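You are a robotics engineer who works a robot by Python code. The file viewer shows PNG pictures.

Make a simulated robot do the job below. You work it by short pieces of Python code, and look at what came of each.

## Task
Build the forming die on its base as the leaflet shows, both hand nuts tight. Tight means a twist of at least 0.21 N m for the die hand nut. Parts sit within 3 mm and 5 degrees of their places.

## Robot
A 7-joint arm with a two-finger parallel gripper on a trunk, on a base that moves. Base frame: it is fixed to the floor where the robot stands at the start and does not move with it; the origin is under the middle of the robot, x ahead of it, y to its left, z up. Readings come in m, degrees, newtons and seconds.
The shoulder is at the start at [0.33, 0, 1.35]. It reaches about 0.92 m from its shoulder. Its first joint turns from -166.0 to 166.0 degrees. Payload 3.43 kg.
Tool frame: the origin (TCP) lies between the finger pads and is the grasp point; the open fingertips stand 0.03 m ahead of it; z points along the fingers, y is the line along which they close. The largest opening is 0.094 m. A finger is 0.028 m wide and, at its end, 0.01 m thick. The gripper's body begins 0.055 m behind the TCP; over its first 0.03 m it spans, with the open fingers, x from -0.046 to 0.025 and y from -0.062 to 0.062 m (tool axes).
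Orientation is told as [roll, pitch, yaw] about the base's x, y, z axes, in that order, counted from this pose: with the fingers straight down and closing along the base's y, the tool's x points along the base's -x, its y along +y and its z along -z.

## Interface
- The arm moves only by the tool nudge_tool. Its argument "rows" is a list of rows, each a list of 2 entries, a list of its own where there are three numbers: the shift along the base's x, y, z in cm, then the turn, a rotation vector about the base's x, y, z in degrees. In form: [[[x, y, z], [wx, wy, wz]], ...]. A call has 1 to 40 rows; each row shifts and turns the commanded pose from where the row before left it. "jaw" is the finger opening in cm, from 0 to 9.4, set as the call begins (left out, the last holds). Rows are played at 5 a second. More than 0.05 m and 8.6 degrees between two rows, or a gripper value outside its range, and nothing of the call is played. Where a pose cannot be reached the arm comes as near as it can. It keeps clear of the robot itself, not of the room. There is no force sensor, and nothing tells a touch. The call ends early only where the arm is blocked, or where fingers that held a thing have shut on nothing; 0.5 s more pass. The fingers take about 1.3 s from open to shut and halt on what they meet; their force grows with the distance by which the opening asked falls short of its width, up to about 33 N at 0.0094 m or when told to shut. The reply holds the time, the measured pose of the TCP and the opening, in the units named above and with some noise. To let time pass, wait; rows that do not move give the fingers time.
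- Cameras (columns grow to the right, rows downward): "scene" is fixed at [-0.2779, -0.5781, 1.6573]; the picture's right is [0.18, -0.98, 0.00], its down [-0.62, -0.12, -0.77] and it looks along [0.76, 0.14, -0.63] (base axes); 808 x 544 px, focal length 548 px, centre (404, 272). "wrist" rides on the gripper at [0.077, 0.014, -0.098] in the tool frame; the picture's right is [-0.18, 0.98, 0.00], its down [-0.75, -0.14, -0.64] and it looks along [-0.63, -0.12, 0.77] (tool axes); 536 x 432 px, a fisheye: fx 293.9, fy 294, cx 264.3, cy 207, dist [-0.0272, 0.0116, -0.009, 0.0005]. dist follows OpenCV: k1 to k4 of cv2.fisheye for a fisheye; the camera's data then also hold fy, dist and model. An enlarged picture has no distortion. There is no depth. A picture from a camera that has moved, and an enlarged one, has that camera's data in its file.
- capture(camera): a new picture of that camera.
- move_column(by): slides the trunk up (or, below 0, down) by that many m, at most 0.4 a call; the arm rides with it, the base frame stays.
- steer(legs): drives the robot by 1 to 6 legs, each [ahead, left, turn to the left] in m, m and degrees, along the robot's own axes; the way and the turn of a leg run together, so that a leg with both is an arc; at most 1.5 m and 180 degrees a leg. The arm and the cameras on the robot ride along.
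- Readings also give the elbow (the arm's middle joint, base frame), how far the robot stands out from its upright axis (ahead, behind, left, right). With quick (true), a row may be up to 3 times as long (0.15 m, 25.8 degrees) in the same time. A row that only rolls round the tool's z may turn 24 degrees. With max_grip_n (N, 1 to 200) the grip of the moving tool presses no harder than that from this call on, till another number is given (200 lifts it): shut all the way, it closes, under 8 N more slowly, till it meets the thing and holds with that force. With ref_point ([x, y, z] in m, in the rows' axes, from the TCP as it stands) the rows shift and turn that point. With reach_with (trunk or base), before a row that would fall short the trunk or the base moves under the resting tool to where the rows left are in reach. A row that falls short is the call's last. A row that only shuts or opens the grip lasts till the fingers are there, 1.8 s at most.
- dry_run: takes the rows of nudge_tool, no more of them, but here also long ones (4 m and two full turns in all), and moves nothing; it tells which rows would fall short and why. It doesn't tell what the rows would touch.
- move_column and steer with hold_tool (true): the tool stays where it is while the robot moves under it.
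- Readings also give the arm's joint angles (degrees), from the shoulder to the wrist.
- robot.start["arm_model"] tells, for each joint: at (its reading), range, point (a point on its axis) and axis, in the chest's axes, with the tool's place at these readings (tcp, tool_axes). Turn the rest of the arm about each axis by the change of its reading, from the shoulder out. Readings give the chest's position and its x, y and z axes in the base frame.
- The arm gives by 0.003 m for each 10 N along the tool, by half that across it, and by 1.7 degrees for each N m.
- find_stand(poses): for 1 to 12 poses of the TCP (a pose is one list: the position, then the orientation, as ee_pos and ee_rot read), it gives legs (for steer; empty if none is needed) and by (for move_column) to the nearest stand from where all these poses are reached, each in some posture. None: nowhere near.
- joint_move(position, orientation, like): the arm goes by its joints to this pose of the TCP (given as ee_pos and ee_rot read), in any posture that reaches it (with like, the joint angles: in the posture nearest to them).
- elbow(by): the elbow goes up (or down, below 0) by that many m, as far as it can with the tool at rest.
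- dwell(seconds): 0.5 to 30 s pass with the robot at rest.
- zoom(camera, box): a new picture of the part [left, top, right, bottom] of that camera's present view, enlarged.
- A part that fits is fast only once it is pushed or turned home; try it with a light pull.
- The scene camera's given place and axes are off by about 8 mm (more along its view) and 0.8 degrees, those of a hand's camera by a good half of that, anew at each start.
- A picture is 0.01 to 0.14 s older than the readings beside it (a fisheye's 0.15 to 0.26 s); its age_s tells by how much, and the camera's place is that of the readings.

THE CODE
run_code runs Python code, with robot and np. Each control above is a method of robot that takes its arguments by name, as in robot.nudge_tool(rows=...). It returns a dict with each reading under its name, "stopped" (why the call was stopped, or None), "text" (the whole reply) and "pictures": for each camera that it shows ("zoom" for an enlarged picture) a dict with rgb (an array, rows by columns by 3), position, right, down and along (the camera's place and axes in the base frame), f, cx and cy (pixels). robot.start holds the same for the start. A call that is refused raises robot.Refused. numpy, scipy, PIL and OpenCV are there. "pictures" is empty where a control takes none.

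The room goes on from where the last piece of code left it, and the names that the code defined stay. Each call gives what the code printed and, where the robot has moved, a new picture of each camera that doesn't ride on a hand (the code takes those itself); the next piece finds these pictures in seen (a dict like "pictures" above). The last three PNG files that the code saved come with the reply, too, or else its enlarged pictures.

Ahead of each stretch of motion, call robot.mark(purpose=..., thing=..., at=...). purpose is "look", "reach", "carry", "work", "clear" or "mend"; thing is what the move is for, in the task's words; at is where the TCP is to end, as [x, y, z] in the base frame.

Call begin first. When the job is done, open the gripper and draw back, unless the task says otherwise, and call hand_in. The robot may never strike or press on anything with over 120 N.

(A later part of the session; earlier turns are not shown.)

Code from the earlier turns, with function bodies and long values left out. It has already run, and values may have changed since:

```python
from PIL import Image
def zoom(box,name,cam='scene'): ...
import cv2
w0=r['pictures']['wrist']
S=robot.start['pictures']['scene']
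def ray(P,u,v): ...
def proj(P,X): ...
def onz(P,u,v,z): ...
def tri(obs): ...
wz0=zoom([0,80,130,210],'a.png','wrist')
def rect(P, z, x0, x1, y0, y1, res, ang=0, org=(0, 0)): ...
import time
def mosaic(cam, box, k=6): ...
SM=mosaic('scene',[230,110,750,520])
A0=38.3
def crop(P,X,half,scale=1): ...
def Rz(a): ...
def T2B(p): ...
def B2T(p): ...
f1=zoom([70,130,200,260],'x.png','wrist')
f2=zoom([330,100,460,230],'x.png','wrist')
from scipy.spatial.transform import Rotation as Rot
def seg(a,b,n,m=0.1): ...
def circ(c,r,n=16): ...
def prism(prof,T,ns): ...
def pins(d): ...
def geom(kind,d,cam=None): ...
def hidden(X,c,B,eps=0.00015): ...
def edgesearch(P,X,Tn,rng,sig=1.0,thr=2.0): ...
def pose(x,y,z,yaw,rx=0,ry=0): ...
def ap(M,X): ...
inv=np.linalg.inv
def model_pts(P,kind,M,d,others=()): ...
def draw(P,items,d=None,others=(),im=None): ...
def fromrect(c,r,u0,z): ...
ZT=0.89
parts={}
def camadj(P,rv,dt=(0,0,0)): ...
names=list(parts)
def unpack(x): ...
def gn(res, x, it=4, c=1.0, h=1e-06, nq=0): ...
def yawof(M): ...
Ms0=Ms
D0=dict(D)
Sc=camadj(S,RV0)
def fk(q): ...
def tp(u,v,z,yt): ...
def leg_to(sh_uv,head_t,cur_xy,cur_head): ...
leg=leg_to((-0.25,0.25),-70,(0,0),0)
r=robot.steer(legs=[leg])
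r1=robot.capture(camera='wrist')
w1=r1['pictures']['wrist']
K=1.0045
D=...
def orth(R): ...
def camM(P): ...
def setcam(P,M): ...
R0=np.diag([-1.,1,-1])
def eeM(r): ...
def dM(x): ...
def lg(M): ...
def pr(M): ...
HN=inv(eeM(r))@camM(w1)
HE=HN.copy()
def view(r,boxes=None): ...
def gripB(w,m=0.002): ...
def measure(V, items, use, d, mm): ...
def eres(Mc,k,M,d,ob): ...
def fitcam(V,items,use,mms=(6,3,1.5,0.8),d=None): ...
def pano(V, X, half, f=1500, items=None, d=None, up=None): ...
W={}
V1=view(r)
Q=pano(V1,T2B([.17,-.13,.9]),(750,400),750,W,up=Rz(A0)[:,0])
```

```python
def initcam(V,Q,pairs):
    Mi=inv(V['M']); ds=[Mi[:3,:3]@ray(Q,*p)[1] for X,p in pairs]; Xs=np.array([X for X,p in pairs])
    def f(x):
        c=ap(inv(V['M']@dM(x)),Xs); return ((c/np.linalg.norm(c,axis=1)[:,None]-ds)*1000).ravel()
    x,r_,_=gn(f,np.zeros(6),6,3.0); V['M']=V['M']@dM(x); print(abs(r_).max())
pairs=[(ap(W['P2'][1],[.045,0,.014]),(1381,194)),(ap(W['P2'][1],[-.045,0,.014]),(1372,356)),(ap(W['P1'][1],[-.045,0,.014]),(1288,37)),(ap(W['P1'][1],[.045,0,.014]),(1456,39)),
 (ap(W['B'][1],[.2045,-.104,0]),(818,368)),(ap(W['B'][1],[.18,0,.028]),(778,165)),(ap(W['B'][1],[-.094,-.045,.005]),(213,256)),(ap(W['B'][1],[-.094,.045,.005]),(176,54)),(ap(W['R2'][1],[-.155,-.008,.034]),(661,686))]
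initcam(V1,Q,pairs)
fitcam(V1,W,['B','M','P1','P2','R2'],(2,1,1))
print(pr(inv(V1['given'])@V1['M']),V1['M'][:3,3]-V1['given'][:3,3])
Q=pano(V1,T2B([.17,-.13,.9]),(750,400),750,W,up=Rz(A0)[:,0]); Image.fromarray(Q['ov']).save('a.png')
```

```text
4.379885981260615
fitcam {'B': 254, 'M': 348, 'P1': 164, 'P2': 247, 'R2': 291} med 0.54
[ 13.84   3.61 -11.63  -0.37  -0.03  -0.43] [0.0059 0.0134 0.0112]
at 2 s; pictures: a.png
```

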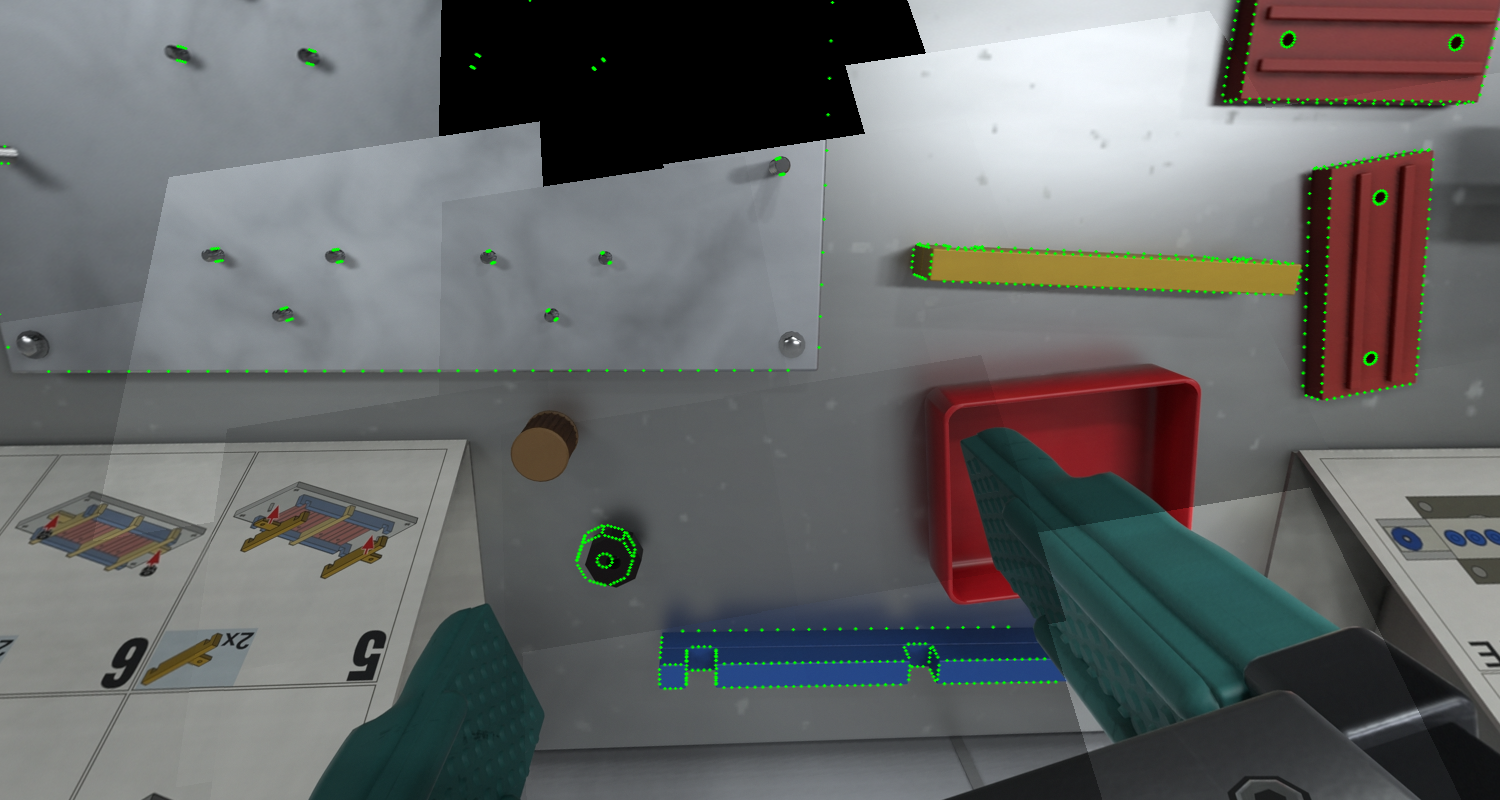

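```python
def plan(p0,pts,dyaw=0,span=(0,1),rad=0.04,vmax=0.046,acc=0.014,dec=0.010,tilt=(0,0),slow=None):
    Pn=[np.array(p0,float)]+[np.array(p,float) for p in pts]; C=[Pn[0]]
    rads=rad if hasattr(rad,'__len__') else [rad]*len(Pn)
    for i in range(1,len(Pn)-1):
        a,b,c=Pn[i-1:i+2]; la,lc=np.linalg.norm(a-b),np.linalg.norm(c-b)
        ra=min(rads[i-1],la*(0.5 if i>1 else 0.95)); rc=min(rads[i-1],lc*(0.5 if i<len(Pn)-2 else 0.95))
        s,e=b+(a-b)*ra/la,b+(c-b)*rc/lc
        C+=[(1-t)**2*s+2*t*(1-t)*b+t*t*e for t in np.linspace(0,1,20)]
    C=np.array(C+[Pn[-1]]); L=np.r_[0,np.cumsum(np.linalg.norm(np.diff(C,axis=0),axis=1)+1e-12)]
    s=np.linspace(0,L[-1],801); X=np.stack([np.interp(s,L,C[:,k]) for k in range(3)],1)
    f=np.clip((s/L[-1]-span[0])/(span[1]-span[0]),0,1); f=0.5*f+0.5*f*f*(3-2*f); Y=f*dyaw
    ds=np.maximum(np.diff(s),abs(np.diff(Y))/8.2*vmax); m=np.r_[0,np.cumsum(ds)]; mm=(m[1:]+m[:-1])/2
    v=np.minimum(vmax,np.minimum(np.sqrt(2*acc*mm),np.sqrt(2*dec*(m[-1]-mm))))
    if slow: v=np.minimum(v,np.sqrt(slow[1]**2+2*dec*np.maximum(m[-1]-mm-slow[0],0)))
    t=np.r_[0,np.cumsum(ds/v)]; n=max(1,int(np.ceil(t[-1]))); tt=np.linspace(0,t[-1],n+1)
    Xs=np.stack([np.interp(tt,t,X[:,k]) for k in range(3)],1); Ys=np.interp(tt,t,Y); Fs=np.interp(tt,t,f)
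    return [[[*map(float,(Xs[i+1]-Xs[i])*100)],[float(tilt[0]*(Fs[i+1]-Fs[i])),float(tilt[1]*(Fs[i+1]-Fs[i])),float(Ys[i+1]-Ys[i])]] for i in range(n)]
CMD=eeM(r); LOG=[]
def run(rows,**kw):
    global CMD,r
    r=robot.nudge_tool(rows=rows,**kw)
    for d_,w_ in rows:
        CMD=CMD.copy(); CMD[:3,3]+=np.array(d_)/100; CMD[:3,:3]=Rot.from_rotvec(np.radians(w_)).as_matrix()@CMD[:3,:3]
    LOG.append((CMD.copy(),{k:v for k,v in r.items() if k!='pictures'}))
    E=eeM(r)
    print(len(rows),'rows; stopped',r['stopped'],'t',r['t'],'tab',B2T(r['ee_pos']),'rot',r['ee_rot'],'jaw',r['grip_width'],'q',r['joint angles'],'chest z',r['chest position'][2])
    print('  read-cmd mm',np.round((E[:3,3]-CMD[:3,3])*1000,1),'deg',np.round(np.degrees(Rot.from_matrix(E[:3,:3]@CMD[:3,:3].T).as_rotvec()),2))
    return r
def tyaw(M): return yawof(M[:3,:3]@R0)
def wrap(a,p=360): return (a+p/2)%p-p/2
def fl(p): return [*map(float,p)]
G=V1['given']@inv(V1['M']); Gs=np.eye(4); Gs[:3,3]=ap(G,W['B'][1][:3,3])-W['B'][1][:3,3]; print(Gs[:3,3],pr(G))
tgt=W['P3'][1][:3,3]+Gs[:3,3]*0.7; tgt[2]=0.975
rows=plan(CMD[:3,3],[np.r_[tgt[:2],1.06],tgt],wrap(yawof(W['P3'][1])-180-tyaw(CMD)),rad=0.12)
print(len(rows),B2T(tgt)); print(robot.dry_run(rows=rows)['text'])
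```

```text
[-0.0068 -0.0095 -0.0117] [-6.17  1.65 -8.31  0.47  0.07 -0.31]
21 [-0.5751 -0.1146  0.975 ]
every row is in reach
at 2 s; pictures: scene
```

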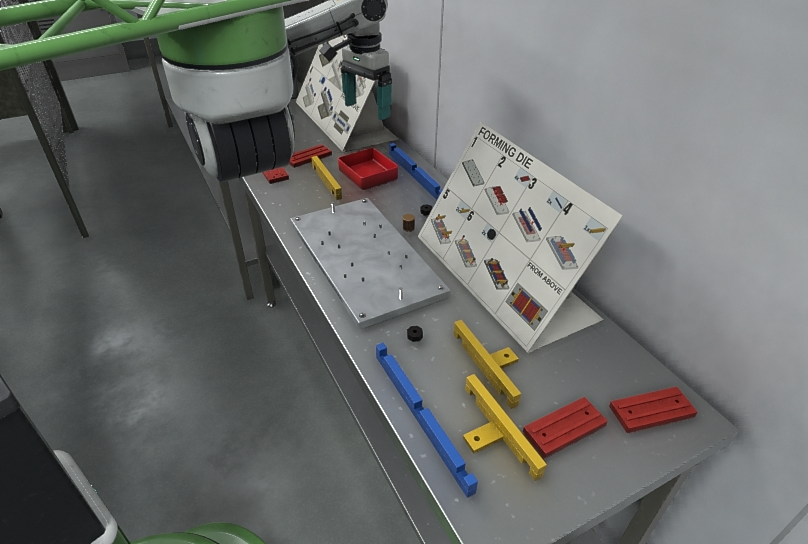

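```python
robot.mark(purpose='reach',thing='red plate of the forming die',at=fl(np.r_[tgt[:2],0.91]))
run(rows,jaw=7.4)
print(list(r['pictures']))
V2=view(r)
V2['M']=inv(G)@V2['given']
Q=pano(V2,W['P3'][1][:3,3],(650,500),900,W); Image.fromarray(Q['ov']).save('a.png')
```

```text
21 rows; stopped None t 6.7 tab [-0.5746 -0.1144  0.9736] rot [-0.2, 0.1, -51.2] jaw 0.074 q [10.6, 69.6, 101.9, 110.3, 113.1, 86.4, 75.4] chest z 1.3497
  read-cmd mm [ 0.3  0.5 -1.4] deg [-0.05  0.22  0.15]
[]
at 7 s; pictures: scene, a.png
```

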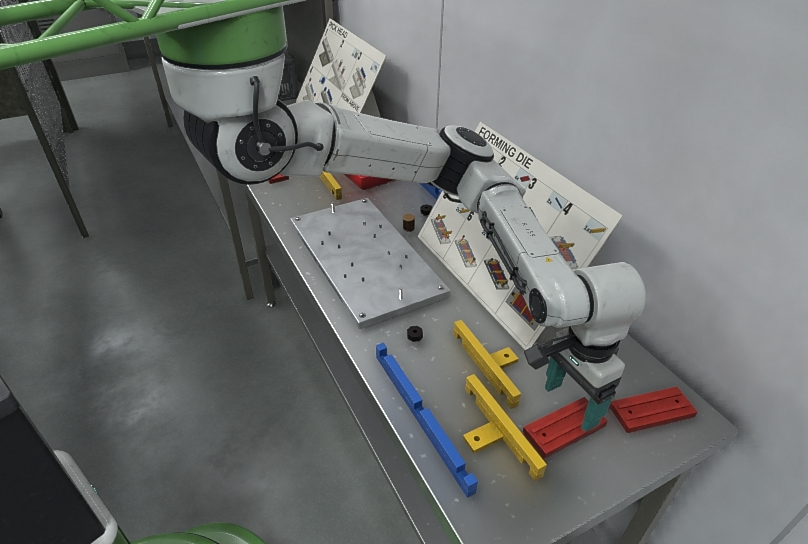

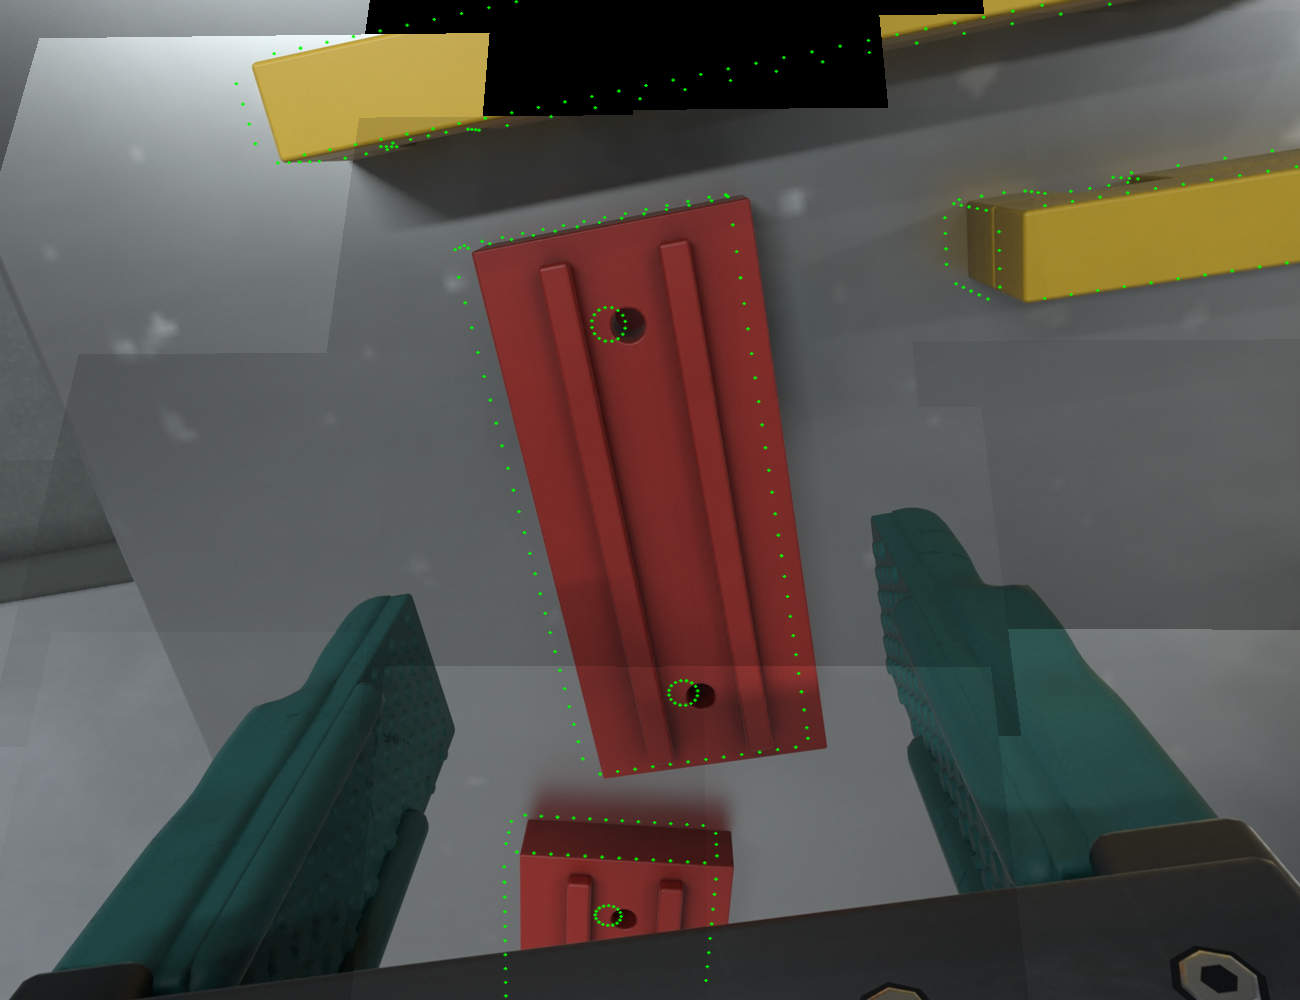

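```python
def cdir(Q,p): return camM(Q)[:3,:3].T@ray(Q,*p)[1]
FC=[(cdir(Q,(410,594)),1,-1,.074),(cdir(Q,(455,730)),-1,-1,.074),(cdir(Q,(871,517)),1,1,.074),
    (cdir(f1,(409.5,119)),1,-1,.094),(cdir(f1,(473.5,252)),-1,-1,.094),(cdir(f2,(69,137)),1,1,.094),(cdir(f2,(68,297)),-1,1,.094)]
initcam(V2,Q,[(ap(W['P3'][1],[.045,0,.014]),(628,325)),(ap(W['P3'][1],[-.045,0,.014]),(700,696)),(ap(W['P4'][1],[.045,0,.014]),(623,919)),(ap(W['E1'][1],[-.098,.008,.034]),(252,65)),(ap(W['E2'][1],[.098,.008,.034]),(1026,301))])
fitcam(V2,W,['P3','P4','E1','E2'],(2,1,0.7))
V0=dict(tiles=[dict(wz0),dict(f1)],given=camM(w0),ee=eeM(robot.start),jaw=.094); V0['M']=inv(G)@V0['given']
initcam(V0,setcam(dict(wz0),V0['M']),[(ap(W['B'][1],[.2045,.104,0]),(279,229)),(ap(W['B'][1],[.2045,-.104,0]),(238,411)),(ap(W['B'][1],[.18,0,.028]),(188,328)),(ap(W['B'][1],[.094,.045,.005]),(64,187)),(ap(W['B'][1],[.094,-.045,.005]),(66,287)),(ap(W['M'][1],[-.098,-.008,.034]),(307,420)),(ap(W['R2'][1],[-.155,-.008,.034]),(90,490)),
  (ap(W['P1'][1],[.045,0,.014]),tuple(proj(wz0,ray(f1,491,353)[0]+ray(f1,491,353)[1])[0]))])
fitcam(V0,W,['B','M','R2','P1'],(3,2,1.5))
VS=dict(tiles=[dict(SM)],given=camM(S),M=camM(Sc),scene=True)
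V0['use']=['B','M','R2','P1','N2']; V1['use']=['B','M','P1','P2','R2','N2']; V2['use']=['P3','P4','E1','E2']; VS['use']=names
for V in(VS,V0,V1,V2): V['present']=list(names)
FP=np.array([.014,0.])
def bundle(views,mm=0.8,it=2,freeD=None):
    global HE,ZT,FP
    dk=freeD if freeD is not None else [k for k in D if k not in('pinH','sH')]
    nm=sorted({n for V in views for n in V['use']})
    idx={};x=[]
    def add(k,v): idx[k]=np.arange(len(x),len(x)+len(v)); x.extend(v)
    for k in dk: add(k,[D[k]])
    add('zt',[W0['P1'][1][2,3]]); add('he',lg(inv(HN)@HE)); add('fp',FP)
    for n in nm: add('#'+n,[*W0[n][1][:2,3],np.radians(yawof(W0[n][1]))])
    for i,V in enumerate(views): add(i,np.zeros(6))
    x=np.array(x,float)
    def gd(x): d=dict(D); d.update({k:x[idx[k][0]] for k in dk}); return d
    def gm(x,n,d): p=x[idx['#'+n]]; return pose(p[0],p[1],x[idx['zt'][0]]+(d['BH'] if n=='B' or n.endswith('*') else 0),np.degrees(p[2]))
    pre={'plate':['pL','pW','pH','ph','pr'],'rail':[k for k in D if k[0]=='r'],'bar':[k for k in D if k[0]=='b'],'end':[k for k in D if k[0] in'bt'],'nut':[k for k in D if k[0]=='n'],'base':[k for k in D if k[0] in'Buvs' or k=='pinr']}
    blocks=[]
    for i,V in enumerate(views):
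        ob=measure(V,{n:W0[n] for n in V['present']},V['use'],D,mm*(1.3 if V.get('scene') else 1))
        for n in ob:
            def f(x,i=i,V=V,n=n,o=ob[n]): d=gd(x); return eres(V['M']@dM(x[idx[i]]),W0[n][0],gm(x,n,d),d,o)
            blocks.append((f,[i,'#'+n,'zt']+[k for k in pre[W0[n][0]]+(['BH'] if n.endswith('*') else []) if k in idx],True))
        if V.get('scene'): blocks.append((lambda x,i=i,V=V:lg(inv(V['given'])@V['M']@dM(x[idx[i]]))/np.r_[[.008]*3,[.014]*3],[i],False))
        else: blocks.append((lambda x,i=i,V=V:lg(HN@inv(V['given'])@V['M']@dM(x[idx[i]])@inv(HN@dM(x[idx['he']])))/np.r_[[.0007]*3,[.0015]*3],[i,'he'],False))
    blocks.append((lambda x:x[idx['he']]/np.r_[[.004]*3,[.007]*3],['he'],False))
    def ff(x):
        Hi=inv(HN@dM(x[idx['he']])); a,b=x[idx['fp']]; o=[]
        for dv,sx,sy,w in FC: c=ap(Hi,[sx*a,sy*(w/2+b),.03]); o.append((c/np.linalg.norm(c)-dv)/.0015)
        return np.r_[np.concatenate(o),(a-.014)/.001,b/.0003]
    blocks.append((ff,['he','fp'],False))
    for k in dk: blocks.append((lambda x,k=k:(x[idx[k]]-D[k])/.01,[k],False))
    for _ in range(it):
        lin=[]
        for f,ks,rob in blocks:
            I=np.concatenate([idx[k] for k in ks]); r0=f(x); J=np.empty((len(r0),len(I)))
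            for c,j in enumerate(I): y=x.copy(); y[j]+=1e-6; J[:,c]=(f(y)-r0)/1e-6
            lin.append((I,r0,J,rob))
        dx=np.zeros(len(x))
        for k in range(10):
            H=np.eye(len(x))*1e-3; g=np.zeros(len(x))
            for I,r0,J,rob in lin:
                w=0.25/(1+((r0+J@dx[I])/max(0.7,2.5-k*.4))**2) if rob else np.ones(len(r0))
                H[np.ix_(I,I)]+=J.T@(J*w[:,None]); g[I]+=J.T@(w*r0)
            dx=-np.linalg.solve(H,g)
        x=x+dx
    print('med px',np.median(abs(np.concatenate([f(x) for f,ks,rob in blocks if rob]))).round(3),'finger res',ff(x).round(1).max())
    d=gd(x)
    for n in nm: W0[n]=(W0[n][0],gm(x,n,d))
    D.update({k:float(v) for k,v in d.items()}); ZT=x[idx['zt'][0]]; HE=HN@dM(x[idx['he']]); FP=x[idx['fp']]
    for i,V in enumerate(views): V['M']=V['M']@dM(x[idx[i]])
    sd=np.sqrt(np.diag(np.linalg.inv(H)))
    print('ZT',round(ZT,4),'HE',pr(inv(HN)@HE),'sd',(sd[idx['he']]*[1e3,1e3,1e3,57,57,57]).round(2),'FP',FP)
W0=dict(W)
t0=time.time()
bundle([VS,V0,V1,V2],3.0); bundle([VS,V0,V1,V2],1.2); bundle([VS,V0,V1,V2],0.7)
def report(views):
    print({k:round(v*1000,2) for k,v in D.items()})
    for V in views: print(pr(inv(V['given'])@V['M']) if V.get('scene') else (pr(HN@inv(V['given'])@V['M']@inv(HE)),pr(inv(V['ee'])@V['M']@inv(HE))))
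report([VS,V0,V1,V2]); print(time.time()-t0)
for n in names: print(n,B2T(W0[n][1][:3,3]),round(yawof(W0[n][1])-A0,2))
```

```text
1.843677306183289
fitcam {'P3': 185, 'P4': 59, 'E1': 115, 'E2': 337} med 0.52
1.5766384008700784
fitcam {'B': 100, 'M': 140, 'R2': 86, 'P1': 15} med 0.47
med px 0.377 finger res 107.2
ZT 0.8648 HE [  2.95 -16.49   2.6   -0.62  -0.36   1.6 ] sd [0.21 0.22 0.96 0.08 0.07 0.06] FP [0.0093 0.0003]
med px 0.384 finger res 107.8
ZT 0.8645 HE [  3.   -16.89   2.47  -0.79  -0.38   1.76] sd [0.21 0.22 0.94 0.08 0.07 0.06] FP [0.0093 0.0004]
med px 0.44 finger res 108.6
ZT 0.8636 HE [  2.98 -17.49   2.39  -1.03  -0.37   1.97] sd [0.22 0.23 0.95 0.08 0.07 0.06] FP [0.0093 0.0004]
{'pL': 129.37, 'pW': 55.54, 'pH': 13.44, 'ph': 44.83, 'pr': 3.47, 'rL': 309.38, 'rT': 15.73, 'rH': 33.55, 'rn': 130.88, 'rw': 17.51, 'rd': 17.02, 'bL': 195.96, 'bT': 15.67, 'bH': 33.1, 'bn': 74.1, 'bw': 17.5, 'bd': 17.15, 'tW': 31.8, 'tL': 65.16, 'tH': 10.22, 'th': 49.4, 'tr': 5.01, 'nA': 29.21, 'nH': 26.77, 'nK': 12.86, 'nr': 4.13, 'BL': 397.27, 'BW': 204.77, 'BH': 19.35, 'u1': 36.7, 'u2': 94.12, 'u3': 65.88, 'v1': 44.65, 'v3': 73.59, 'su': 178.82, 'pinr': 2.9, 'pinH': 10.0, 'sr': 3.76, 'sH': 28.0}
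[-18.98  13.71  12.2   -0.34   1.22   0.58]
(array([-3.87, -0.52, -2.97,  0.48, -0.41, -0.54]), array([-3.58, -0.94, -3.28,  0.45, -0.41, -0.51]))
(array([-1.92, -2.51,  3.26,  0.5 ,  0.16, -0.54]), array([-1.86, -3.97,  4.55,  0.53,  0.16, -0.57]))
(array([ 5.34, -1.02, -0.42,  0.32,  0.17, -0.55]), array([ 4.69, -0.42, -0.18,  0.28,  0.2 , -0.63]))
2.765699863433838
P3 [-0.5713 -0.0994  0.8636] 88.86
P4 [-0.6166 -0.2528  0.8636] 75.41
P1 [0.4785 0.0496 0.8636] -0.61
P2 [ 0.5076 -0.0712  0.8636] 99.54
R1 [-0.4386  0.0984  0.8636] -0.94
R2 [ 0.2585 -0.2936  0.8636] -1.83
M [ 0.3472 -0.0621  0.8636] -3.23
E1 [-0.5232 -0.0063  0.8636] -1.11
E2 [-0.4002 -0.0584  0.8636] -182.85
N1 [-0.2819  0.02    0.8636] -21.93
N2 [ 0.0752 -0.2179  0.8636] -19.45
B [-0.0071 -0.0054  0.883 ] -1.18
at 7 s; pictures: none, as the robot has not moved
```

```python
Rq=(inv(G)@V2['given'])[:3,:3]
FC[:3]=[(Rq.T@ray(Q,410,594)[1],1,-1,.074),(Rq.T@ray(Q,455,730)[1],-1,-1,.074),(Rq.T@ray(Q,871,517)[1],1,1,.074)]
D.update({k:v*K for k,v in D0.items()}); D.update(nH=.027); HE=HN.copy(); FP=np.array([.014,0.])
Gb=W['B'][1]@inv(W0['B'][1])
for V in(V0,V1,V2): V['M']=Gb@V['M']; fitcam(V,W,[n for n in V['use'] if n!='N2'],(3,2,1))
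VS['M']=camM(Sc); W0=dict(W)
bundle([VS,V0,V1,V2],2.0); bundle([VS,V0,V1,V2],1.2); bundle([VS,V0,V1,V2],0.7)
report([VS,V0,V1,V2])
for n in names: print(n,B2T(W0[n][1][:3,3]),round(yawof(W0[n][1])-A0,2))
Q=pano(V2,W0['P3'][1][:3,3],(650,500),1300,W0); Image.fromarray(Q['ov']).save('a.png')
Q=pano(V1,T2B([.04,-.12,.9]),(750,450),1200,W0,up=Rz(A0)[:,0]); Image.fromarray(Q['ov']).save('b.png')
```

```text
fitcam {'B': 63, 'M': 108, 'R2': 34, 'P1': 14} med 0.39
fitcam {'B': 257, 'M': 346, 'P1': 161, 'P2': 250, 'R2': 290} med 0.35
fitcam {'P3': 37, 'P4': 37, 'E1': 19, 'E2': 133} med 0.52
med px 0.231 finger res 3.1
ZT 0.8743 HE [ 4.09  5.34  1.79 -0.04 -0.26 -0.05] sd [0.22 0.29 0.96 0.08 0.07 0.06] FP [0.0137 0.0003]
med px 0.22 finger res 3.0
ZT 0.8743 HE [ 4.28  5.14  1.85 -0.11 -0.32 -0.07] sd [0.21 0.29 0.96 0.08 0.07 0.06] FP [0.0137 0.0002]
med px 0.201 finger res 2.9
ZT 0.8744 HE [ 4.36  5.07  1.88 -0.13 -0.35 -0.11] sd [0.21 0.29 0.96 0.08 0.07 0.06] FP [0.0137 0.0002]
{'pL': 130.53, 'pW': 56.07, 'pH': 13.54, 'ph': 45.26, 'pr': 3.45, 'rL': 311.8, 'rT': 15.89, 'rH': 33.42, 'rn': 131.87, 'rw': 17.63, 'rd': 17.06, 'bL': 197.0, 'bT': 15.77, 'bH': 33.48, 'bn': 74.56, 'bw': 17.79, 'bd': 17.56, 'tW': 32.04, 'tL': 65.23, 'tH': 9.59, 'th': 49.29, 'tr': 5.04, 'nA': 29.63, 'nH': 22.95, 'nK': 13.03, 'nr': 4.17, 'BL': 410.69, 'BW': 210.08, 'BH': 18.99, 'u1': 36.99, 'u2': 94.79, 'u3': 66.38, 'v1': 45.26, 'v3': 74.52, 'su': 181.06, 'pinr': 2.94, 'pinH': 10.04, 'sr': 3.93, 'sH': 28.13}
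[ 6.66 11.03 -3.27 -0.04  0.57 -0.1 ]
(array([ 0.96, -0.17, -0.01,  0.02,  0.05,  0.17]), array([ 1.25, -0.58, -0.33, -0.02,  0.05,  0.2 ]))
(array([-0.28,  0.79, -0.07, -0.11, -0.04, -0.03]), array([-0.22, -0.66,  1.22, -0.08, -0.04, -0.06]))
(array([-0.46,  0.1 ,  0.03, -0.04, -0.  ,  0.09]), array([-1.1 ,  0.71,  0.27, -0.08,  0.03,  0.01]))
P3 [-0.5795 -0.1178  0.8744] 89.95
P4 [-0.6224 -0.2732  0.8744] 76.48
P1 [0.4798 0.0479 0.8744] 0.37
P2 [ 0.5112 -0.0735  0.8744] 100.38
R1 [-0.4494  0.0834  0.8744] -0.09
R2 [ 0.2657 -0.3031  0.8744] -0.88
M [ 0.3509 -0.0675  0.8744] -2.07
E1 [-0.5328 -0.0231  0.8744] -0.27
E2 [-0.4081 -0.0736  0.8744] -181.9
N1 [-0.2867  0.0049  0.8744] -21.04
N2 [ 0.0815 -0.2316  0.8744] -18.31
B [-0.0071 -0.0168  0.8934] -0.14
at 7 s; pictures: a.png, b.png
```

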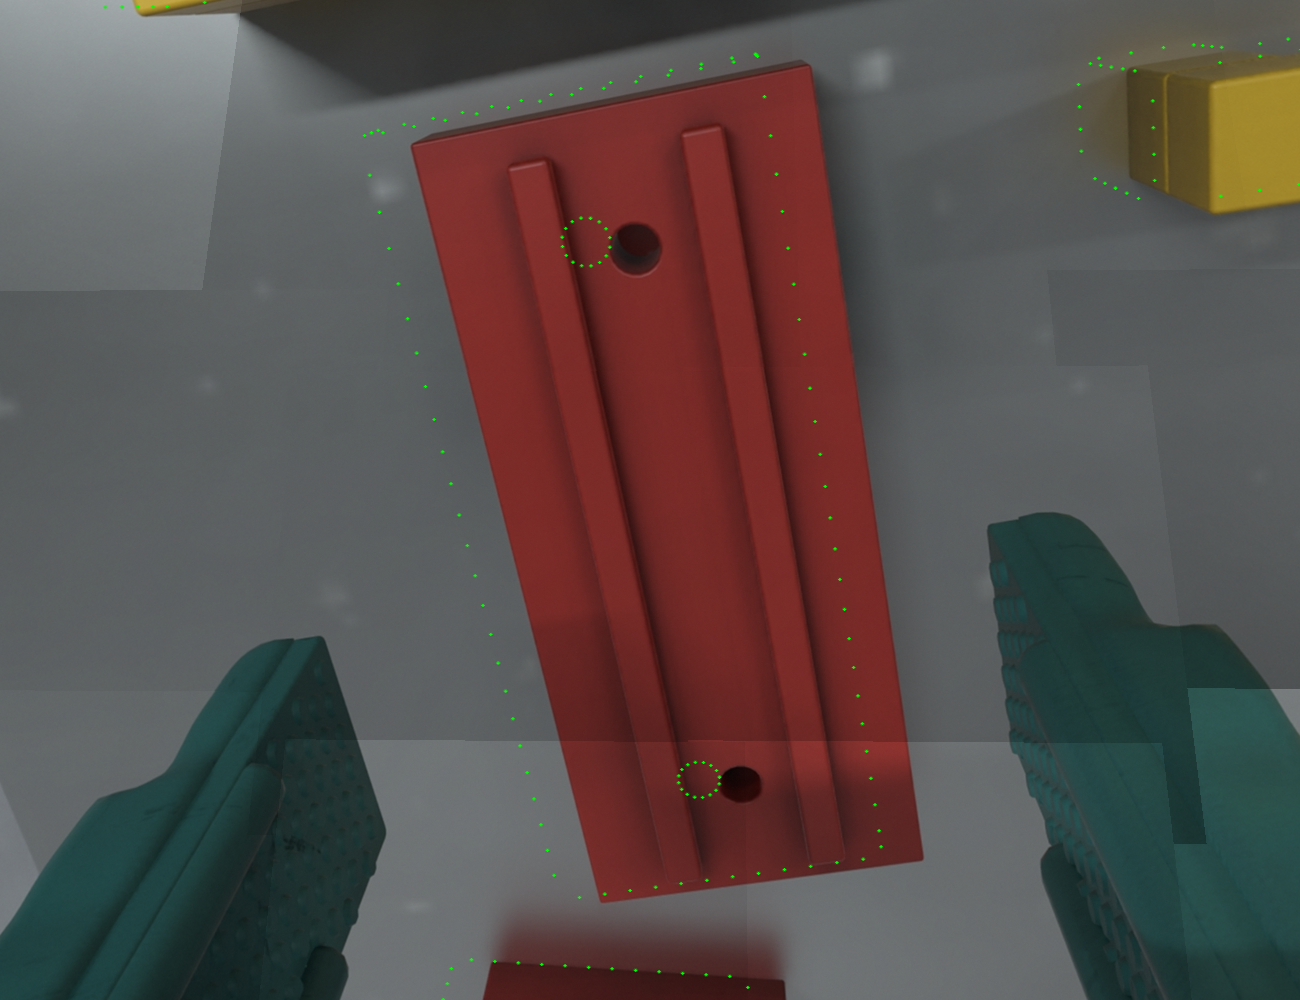

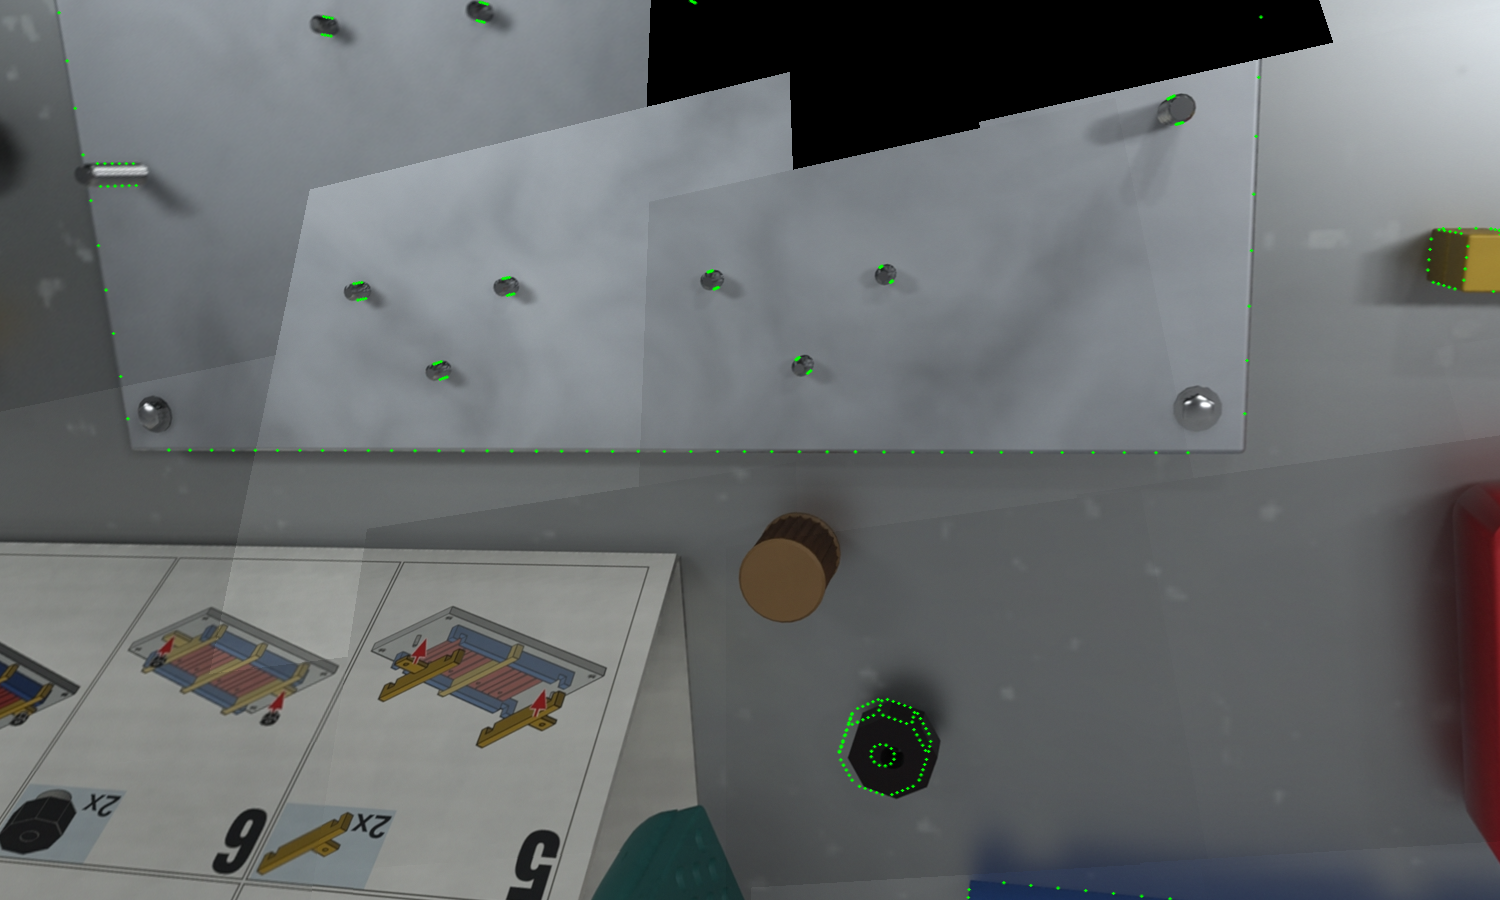

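```python
Xn,_=tri([(Q,893,757),(setcam(dict(SM),VS['M']),*proj(setcam(dict(SM),VS['M']),ap(W0['N2'][1],[0,0,D['nH']]))[0])]); print(Xn,Xn[2]-ZT)
o=VS['M'][:3,3]
for n in('N1','N2'):
    T=ap(W0[n][1],[0,0,D['nH']]); T=o+(T-o)*(Xn[2]-o[2])/(T[2]-o[2]); M=W0[n][1].copy(); M[:2,3]=T[:2]; W0[n]=('nut',M)
D['nH']=float(Xn[2]-ZT)
Q=pano(V2,W0['P3'][1][:3,3],(650,500),1300)
initcam(V2,Q,[(ap(W0['P3'][1],[.045,0,.0135]),(636,249)),(ap(W0['P3'][1],[-.045,0,.0135]),(741,784)),(ap(W0['P3'][1],[.065,.028,.0135]),(412,146)),(ap(W0['P3'][1],[-.065,-.028,.0135]),(923,860)),(ap(W0['P3'][1],[-.065,.028,.0135]),(601,902)),(ap(W0['E2'][1],[.098,.008,.0335]),(1211,213))])
fitcam(V2,W0,V2['use'],(2,1,.7))
bundle([VS,V0,V1,V2],1.5); bundle([VS,V0,V1,V2],0.8); bundle([VS,V0,V1,V2],0.6)
report([VS,V0,V1,V2])
for n in names: print(n,B2T(W0[n][1][:3,3]),round(yawof(W0[n][1])-A0,2))
Q=pano(V2,W0['P3'][1][:3,3],(650,500),1300,W0); Image.fromarray(Q['ov']).save('a.png')
print(pr(inv(CMD)@V2['M']@inv(HE)))
```

```text
[ 0.8852 -0.4378  0.8947] 0.020345451317612562
0.8768725603542915
fitcam {'P3': 186, 'P4': 38, 'E1': 128, 'E2': 338} med 0.32
med px 0.214 finger res 2.7
ZT 0.8763 HE [ 4.06  4.81  1.77 -0.23 -0.22 -0.19] sd [0.2  0.27 0.96 0.07 0.06 0.06] FP [0.0137 0.0002]
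med px 0.213 finger res 2.7
ZT 0.8762 HE [ 4.03  4.84  1.75 -0.22 -0.21 -0.2 ] sd [0.2  0.27 0.95 0.07 0.06 0.06] FP [0.0137 0.0002]
med px 0.216 finger res 2.7
ZT 0.8762 HE [ 4.02  4.84  1.75 -0.22 -0.21 -0.2 ] sd [0.2  0.27 0.95 0.07 0.06 0.06] FP [0.0137 0.0002]
{'pL': 129.68, 'pW': 55.79, 'pH': 13.46, 'ph': 44.99, 'pr': 3.48, 'rL': 309.87, 'rT': 15.78, 'rH': 33.27, 'rn': 131.05, 'rw': 17.54, 'rd': 16.95, 'bL': 195.83, 'bT': 15.68, 'bH': 33.3, 'bn': 74.04, 'bw': 17.72, 'bd': 17.45, 'tW': 31.79, 'tL': 64.81, 'tH': 9.56, 'th': 48.97, 'tr': 5.0, 'nA': 29.48, 'nH': 20.82, 'nK': 13.02, 'nr': 4.18, 'BL': 407.84, 'BW': 208.49, 'BH': 18.71, 'u1': 36.73, 'u2': 94.12, 'u3': 65.89, 'v1': 44.93, 'v3': 74.0, 'su': 179.87, 'pinr': 2.92, 'pinH': 10.04, 'sr': 3.92, 'sH': 28.13}
[ 8.8   8.12  5.35 -0.04  0.42 -0.22]
(array([ 0.83, -0.75, -0.19, -0.02,  0.04,  0.16]), array([ 1.11, -1.16, -0.5 , -0.05,  0.05,  0.19]))
(array([-0.39,  1.79,  0.72, -0.11,  0.05, -0.05]), array([-0.32,  0.33,  2.01, -0.07,  0.05, -0.08]))
(array([-0.1 , -0.66, -0.6 ,  0.03, -0.09,  0.06]), array([-0.74, -0.06, -0.37, -0.01, -0.06, -0.03]))
P3 [-0.5735 -0.1194  0.8762] 90.11
P4 [-0.6156 -0.2739  0.8762] 76.65
P1 [0.4785 0.0488 0.8762] 0.55
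P2 [ 0.5101 -0.0718  0.8762] 100.56
R1 [-0.445   0.081   0.8762] 0.1
R2 [ 0.2667 -0.3007  0.8762] -0.71
M [ 0.3507 -0.0663  0.8762] -1.89
E1 [-0.5275 -0.0251  0.8762] -0.06
E2 [-0.4033 -0.0749  0.8762] -181.72
N1 [-0.2813  0.0025  0.8762] -20.82
N2 [ 0.0864 -0.232   0.8762] -18.43
B [-0.0053 -0.017   0.8949] 0.07
[-0.51  0.47  1.03  0.19  0.04 -0.18]
at 7 s; pictures: a.png
```

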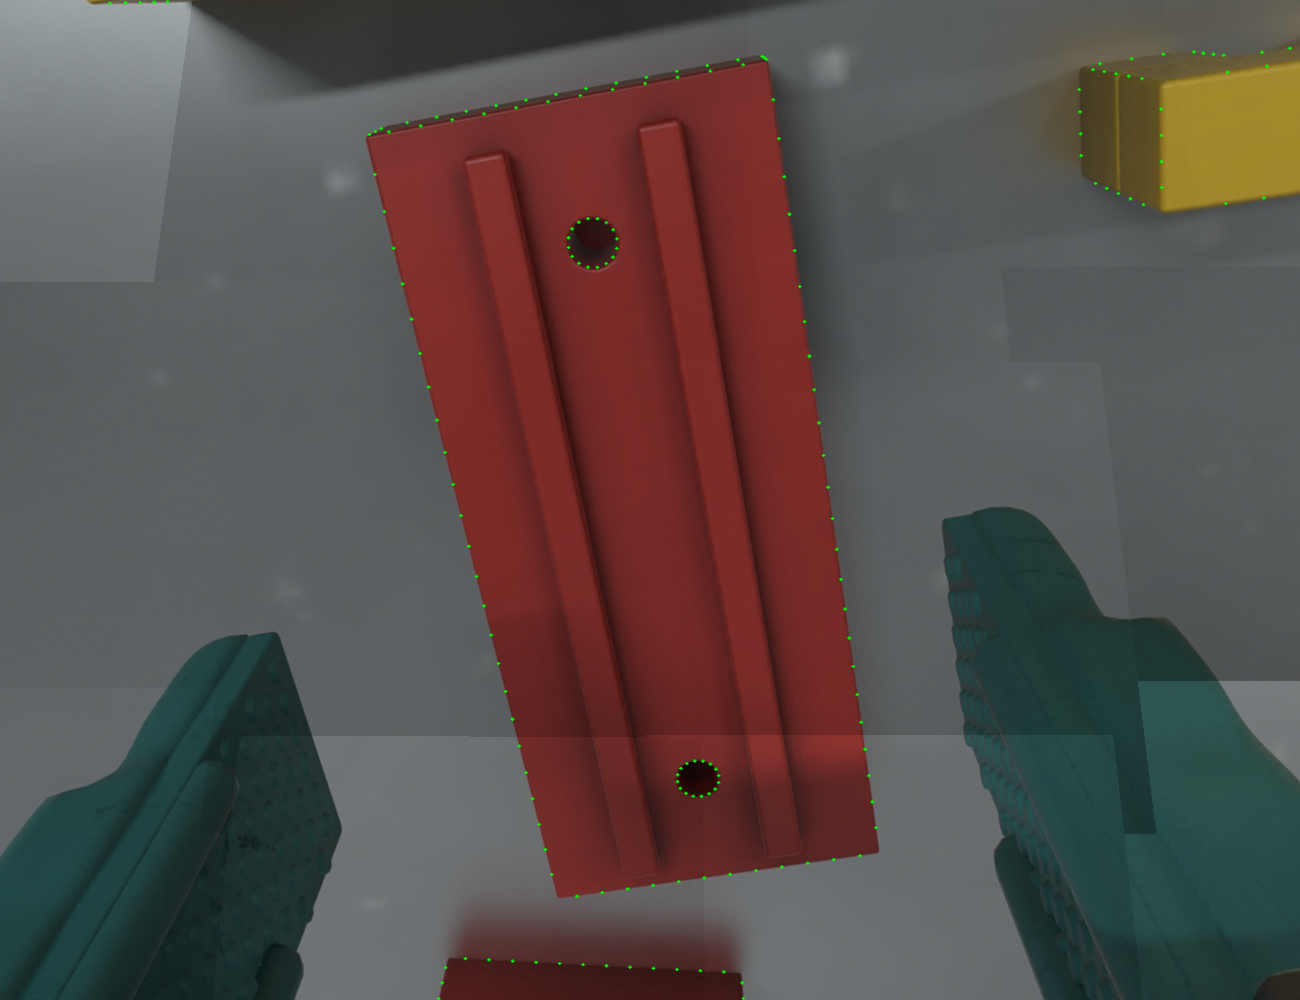

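```python
W=W0; WS=dict(W0)
def tool(V): return V['M']@inv(HE)
def toolat(p,yaw): M=pose(*p,yaw); M[:3,:3]=M[:3,:3]@R0; return M
def rows_to(cur,tgt,via=(),dyaw=None,**kw):
    dy=wrap(tyaw(tgt)-tyaw(cur))
    if dyaw is not None: dy=dyaw+wrap(dy-dyaw)
    tl=np.degrees(Rot.from_matrix(tgt[:3,:3]@(Rz(dy)@cur[:3,:3]).T).as_rotvec())[:2] if abs(dy)<15 else (0,0)
    return plan(cur[:3,3],list(via)+[tgt[:3,3]],dy,tilt=tl,**kw)
Z=[[[0,0,0],[0,0,0]]]
Tg=toolat(W['P3'][1][:3,3]+[0,0,.0335],yawof(W['P3'][1])-180)
robot.mark(purpose='reach',thing='red plate of the forming die',at=fl(Tg[:3,3]))
run(rows_to(tool(V2),Tg,via=[Tg[:3,3]+[0,0,.03]],rad=.015))
run(Z,jaw=0)
V3=view(r); V3['M']=Tg@HE
fitcam(V3,W,['P3','P4','E1','E2'],(2,1,.6))
print(pr(inv(Tg)@tool(V3)),pr(inv(CMD)@tool(V3)))
Q=pano(V3,W['P3'][1][:3,3]+T2B([0,.02,0])-T2B([0,0,0]),(650,500),950,W); Image.fromarray(Q['ov']).save('a.png')
```

```text
5 rows; stopped None t 8.0 tab [-0.5744 -0.1185  0.9102] rot [0.1, -0.1, -51.6] jaw 0.0741 q [11.8, 65.8, 107.1, 103.2, 117.9, 80.5, 78.5] chest z 1.3497
  read-cmd mm [-0.5  0.  -0.5] deg [-0.1   0.03  0.17]
1 rows; stopped None t 9.4 tab [-0.5724 -0.1197  0.9103] rot [0.0, 0.0, -51.6] jaw 0.0556 q [11.7, 65.8, 107.2, 103.3, 117.9, 80.3, 78.7] chest z 1.3496
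  read-cmd mm [ 1.8  0.3 -0.4] deg [-0.09  0.17  0.17]
fitcam {'P3': 112, 'E1': 117, 'E2': 216} med 0.46
[-0.57  0.33  1.15  0.06 -0.13  0.14] [-1.08  0.79  2.19  0.25 -0.09 -0.04]
at 9 s; pictures: scene, a.png
```

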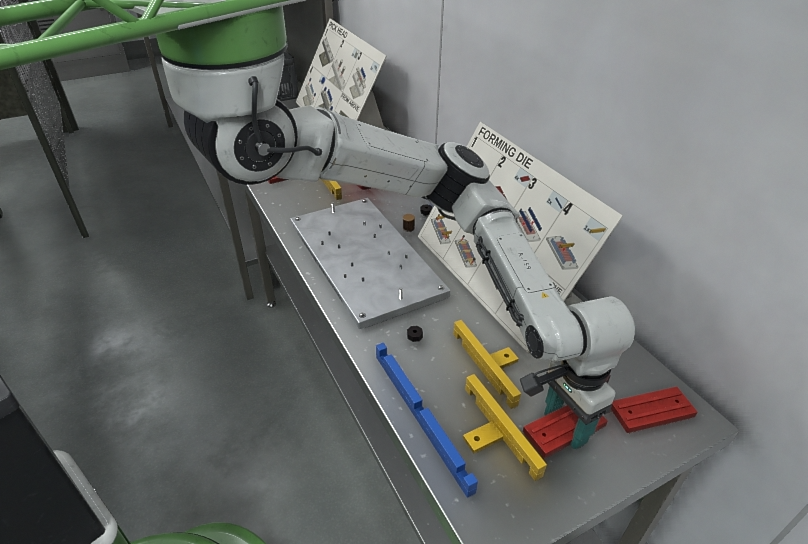

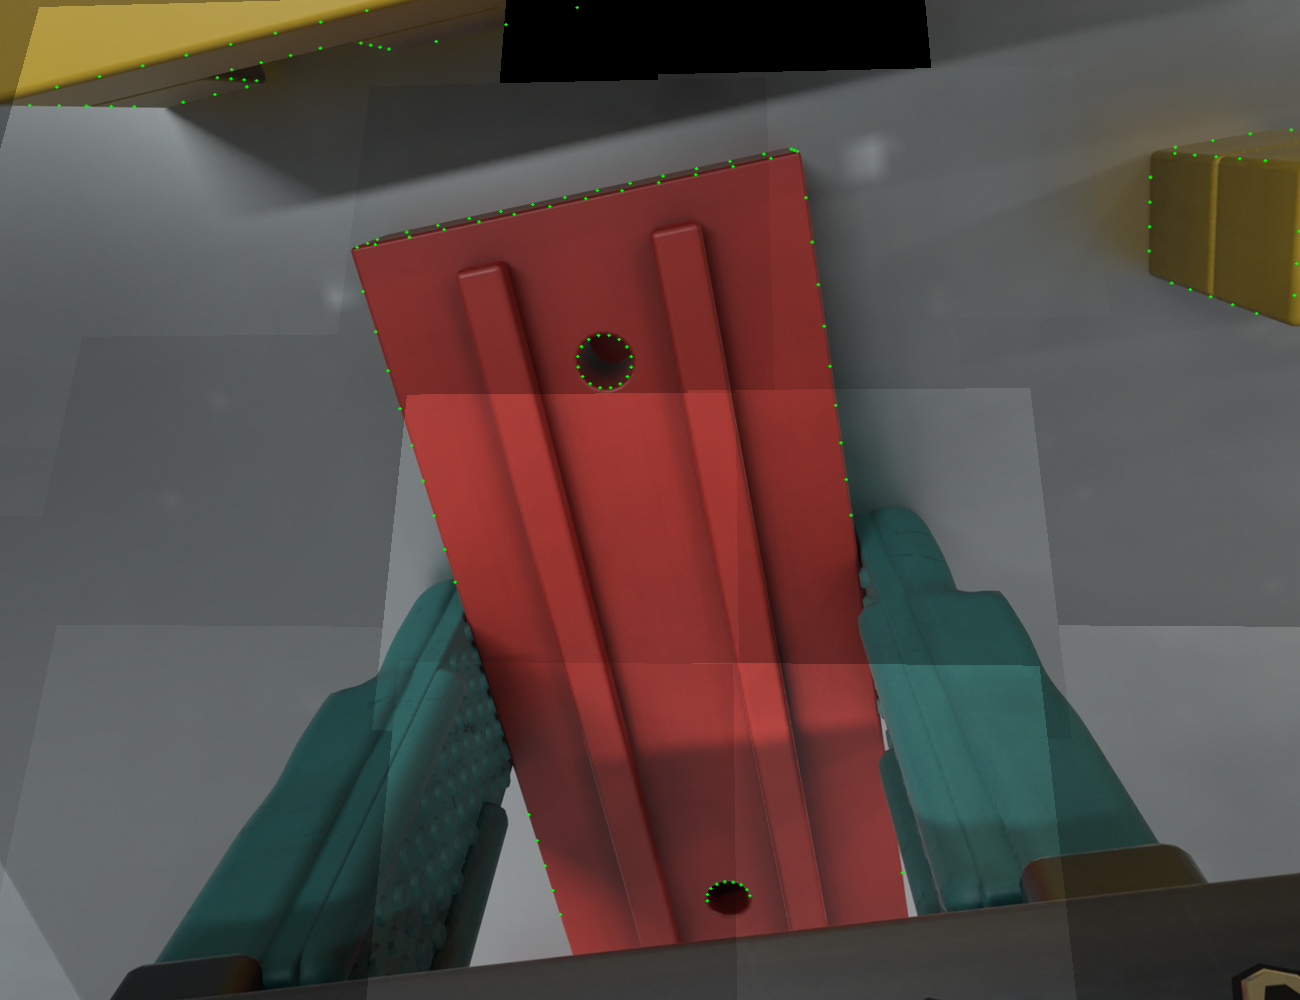

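```python
def onbase(u,v,z,yaw): return W['B'][1]@pose(u,v,z,yaw)
Gh=inv(Tg)@W['P3'][1]    # part in tool
goal=onbase(-.037,0,0,90)
Th=onbase(-.037,0,.017,90)@inv(Gh)
rows=rows_to(Tg,Th,via=[np.r_[Tg[:2,3],.995],np.r_[Th[:2,3],.995]],rad=.045,dec=.008)
print(robot.dry_run(rows=rows)['text'])
robot.mark(purpose='carry',thing='red plate of the forming die',at=fl((goal@inv(Gh))[:3,3]))
run(rows)
def fitpart(V,items,n,mms=(2,1,.6),dof=(0,1,2,3,4,5),prior=None):
    k,M=items[n]; dof=list(dof); M0=M.copy()
    def ex(x): y=np.zeros(6); y[dof]=x; return dM(y)
    for mm in mms:
        items[n]=(k,M); ob=measure(V,items,[n],D,mm)[n]
        def f(x):
            e=eres(V['M'],k,M@ex(x),D,ob)
            return e if prior is None else np.r_[e,lg(inv(M0)@M@ex(x))/prior]
        x,r_,C=gn(f,np.zeros(len(dof)),2,max(.8,mm*.7),nq=0 if prior is None else 6); M=M@ex(x)
    items[n]=(k,M); print('fitpart',n,len(r_),'med',np.median(abs(r_)).round(2),'moved',pr(inv(M0)@M)); return M
V4=view(r); V4['M']=Th@HE; W['P3']=('plate',Th@Gh)
fitcam(V4,W,['B'],(3,2,1,.6)); print('tool vs plan',pr(inv(Th)@tool(V4)),'vs cmd',pr(inv(CMD)@tool(V4)),'vs read',pr(inv(V4['ee'])@tool(V4)))
W['P3']=('plate',tool(V4)@Gh); fitpart(V4,W,'P3'); print('part vs goal',pr(inv(goal)@W['P3'][1]))
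Q=pano(V4,ap(tool(V4),[.02,0,.04]),(750,500),650,W,up=tool(V4)[:3,1]); Image.fromarray(Q['ov']).save('a.png')
```

```text
every row is in reach
19 rows; stopped None t 13.7 tab [-0.0438 -0.0161  0.9449] rot [0.3, -0.1, -51.8] jaw 0.0556 q [-78.4, 79.3, 125.9, 135.6, 124.5, 74.5, 134.2] chest z 1.3494
  read-cmd mm [-1.1 -0.3 -1.6] deg [ 0.02 -0.12  0.01]
fitcam {'B': 182} med 0.29
tool vs plan [-0.08 -0.77  2.   -0.3   0.02  0.02] vs cmd [-0.59 -0.31  3.03 -0.11  0.06 -0.15] vs read [-1.05  0.77  1.48  0.    0.12 -0.14]
fitpart P3 112 med 0.14 moved [ 0.76  0.22  1.32 -0.25 -0.08  0.06]
part vs goal [ 0.7   0.83 16.32 -0.55 -0.1   0.03]
at 14 s; pictures: scene, a.png
```

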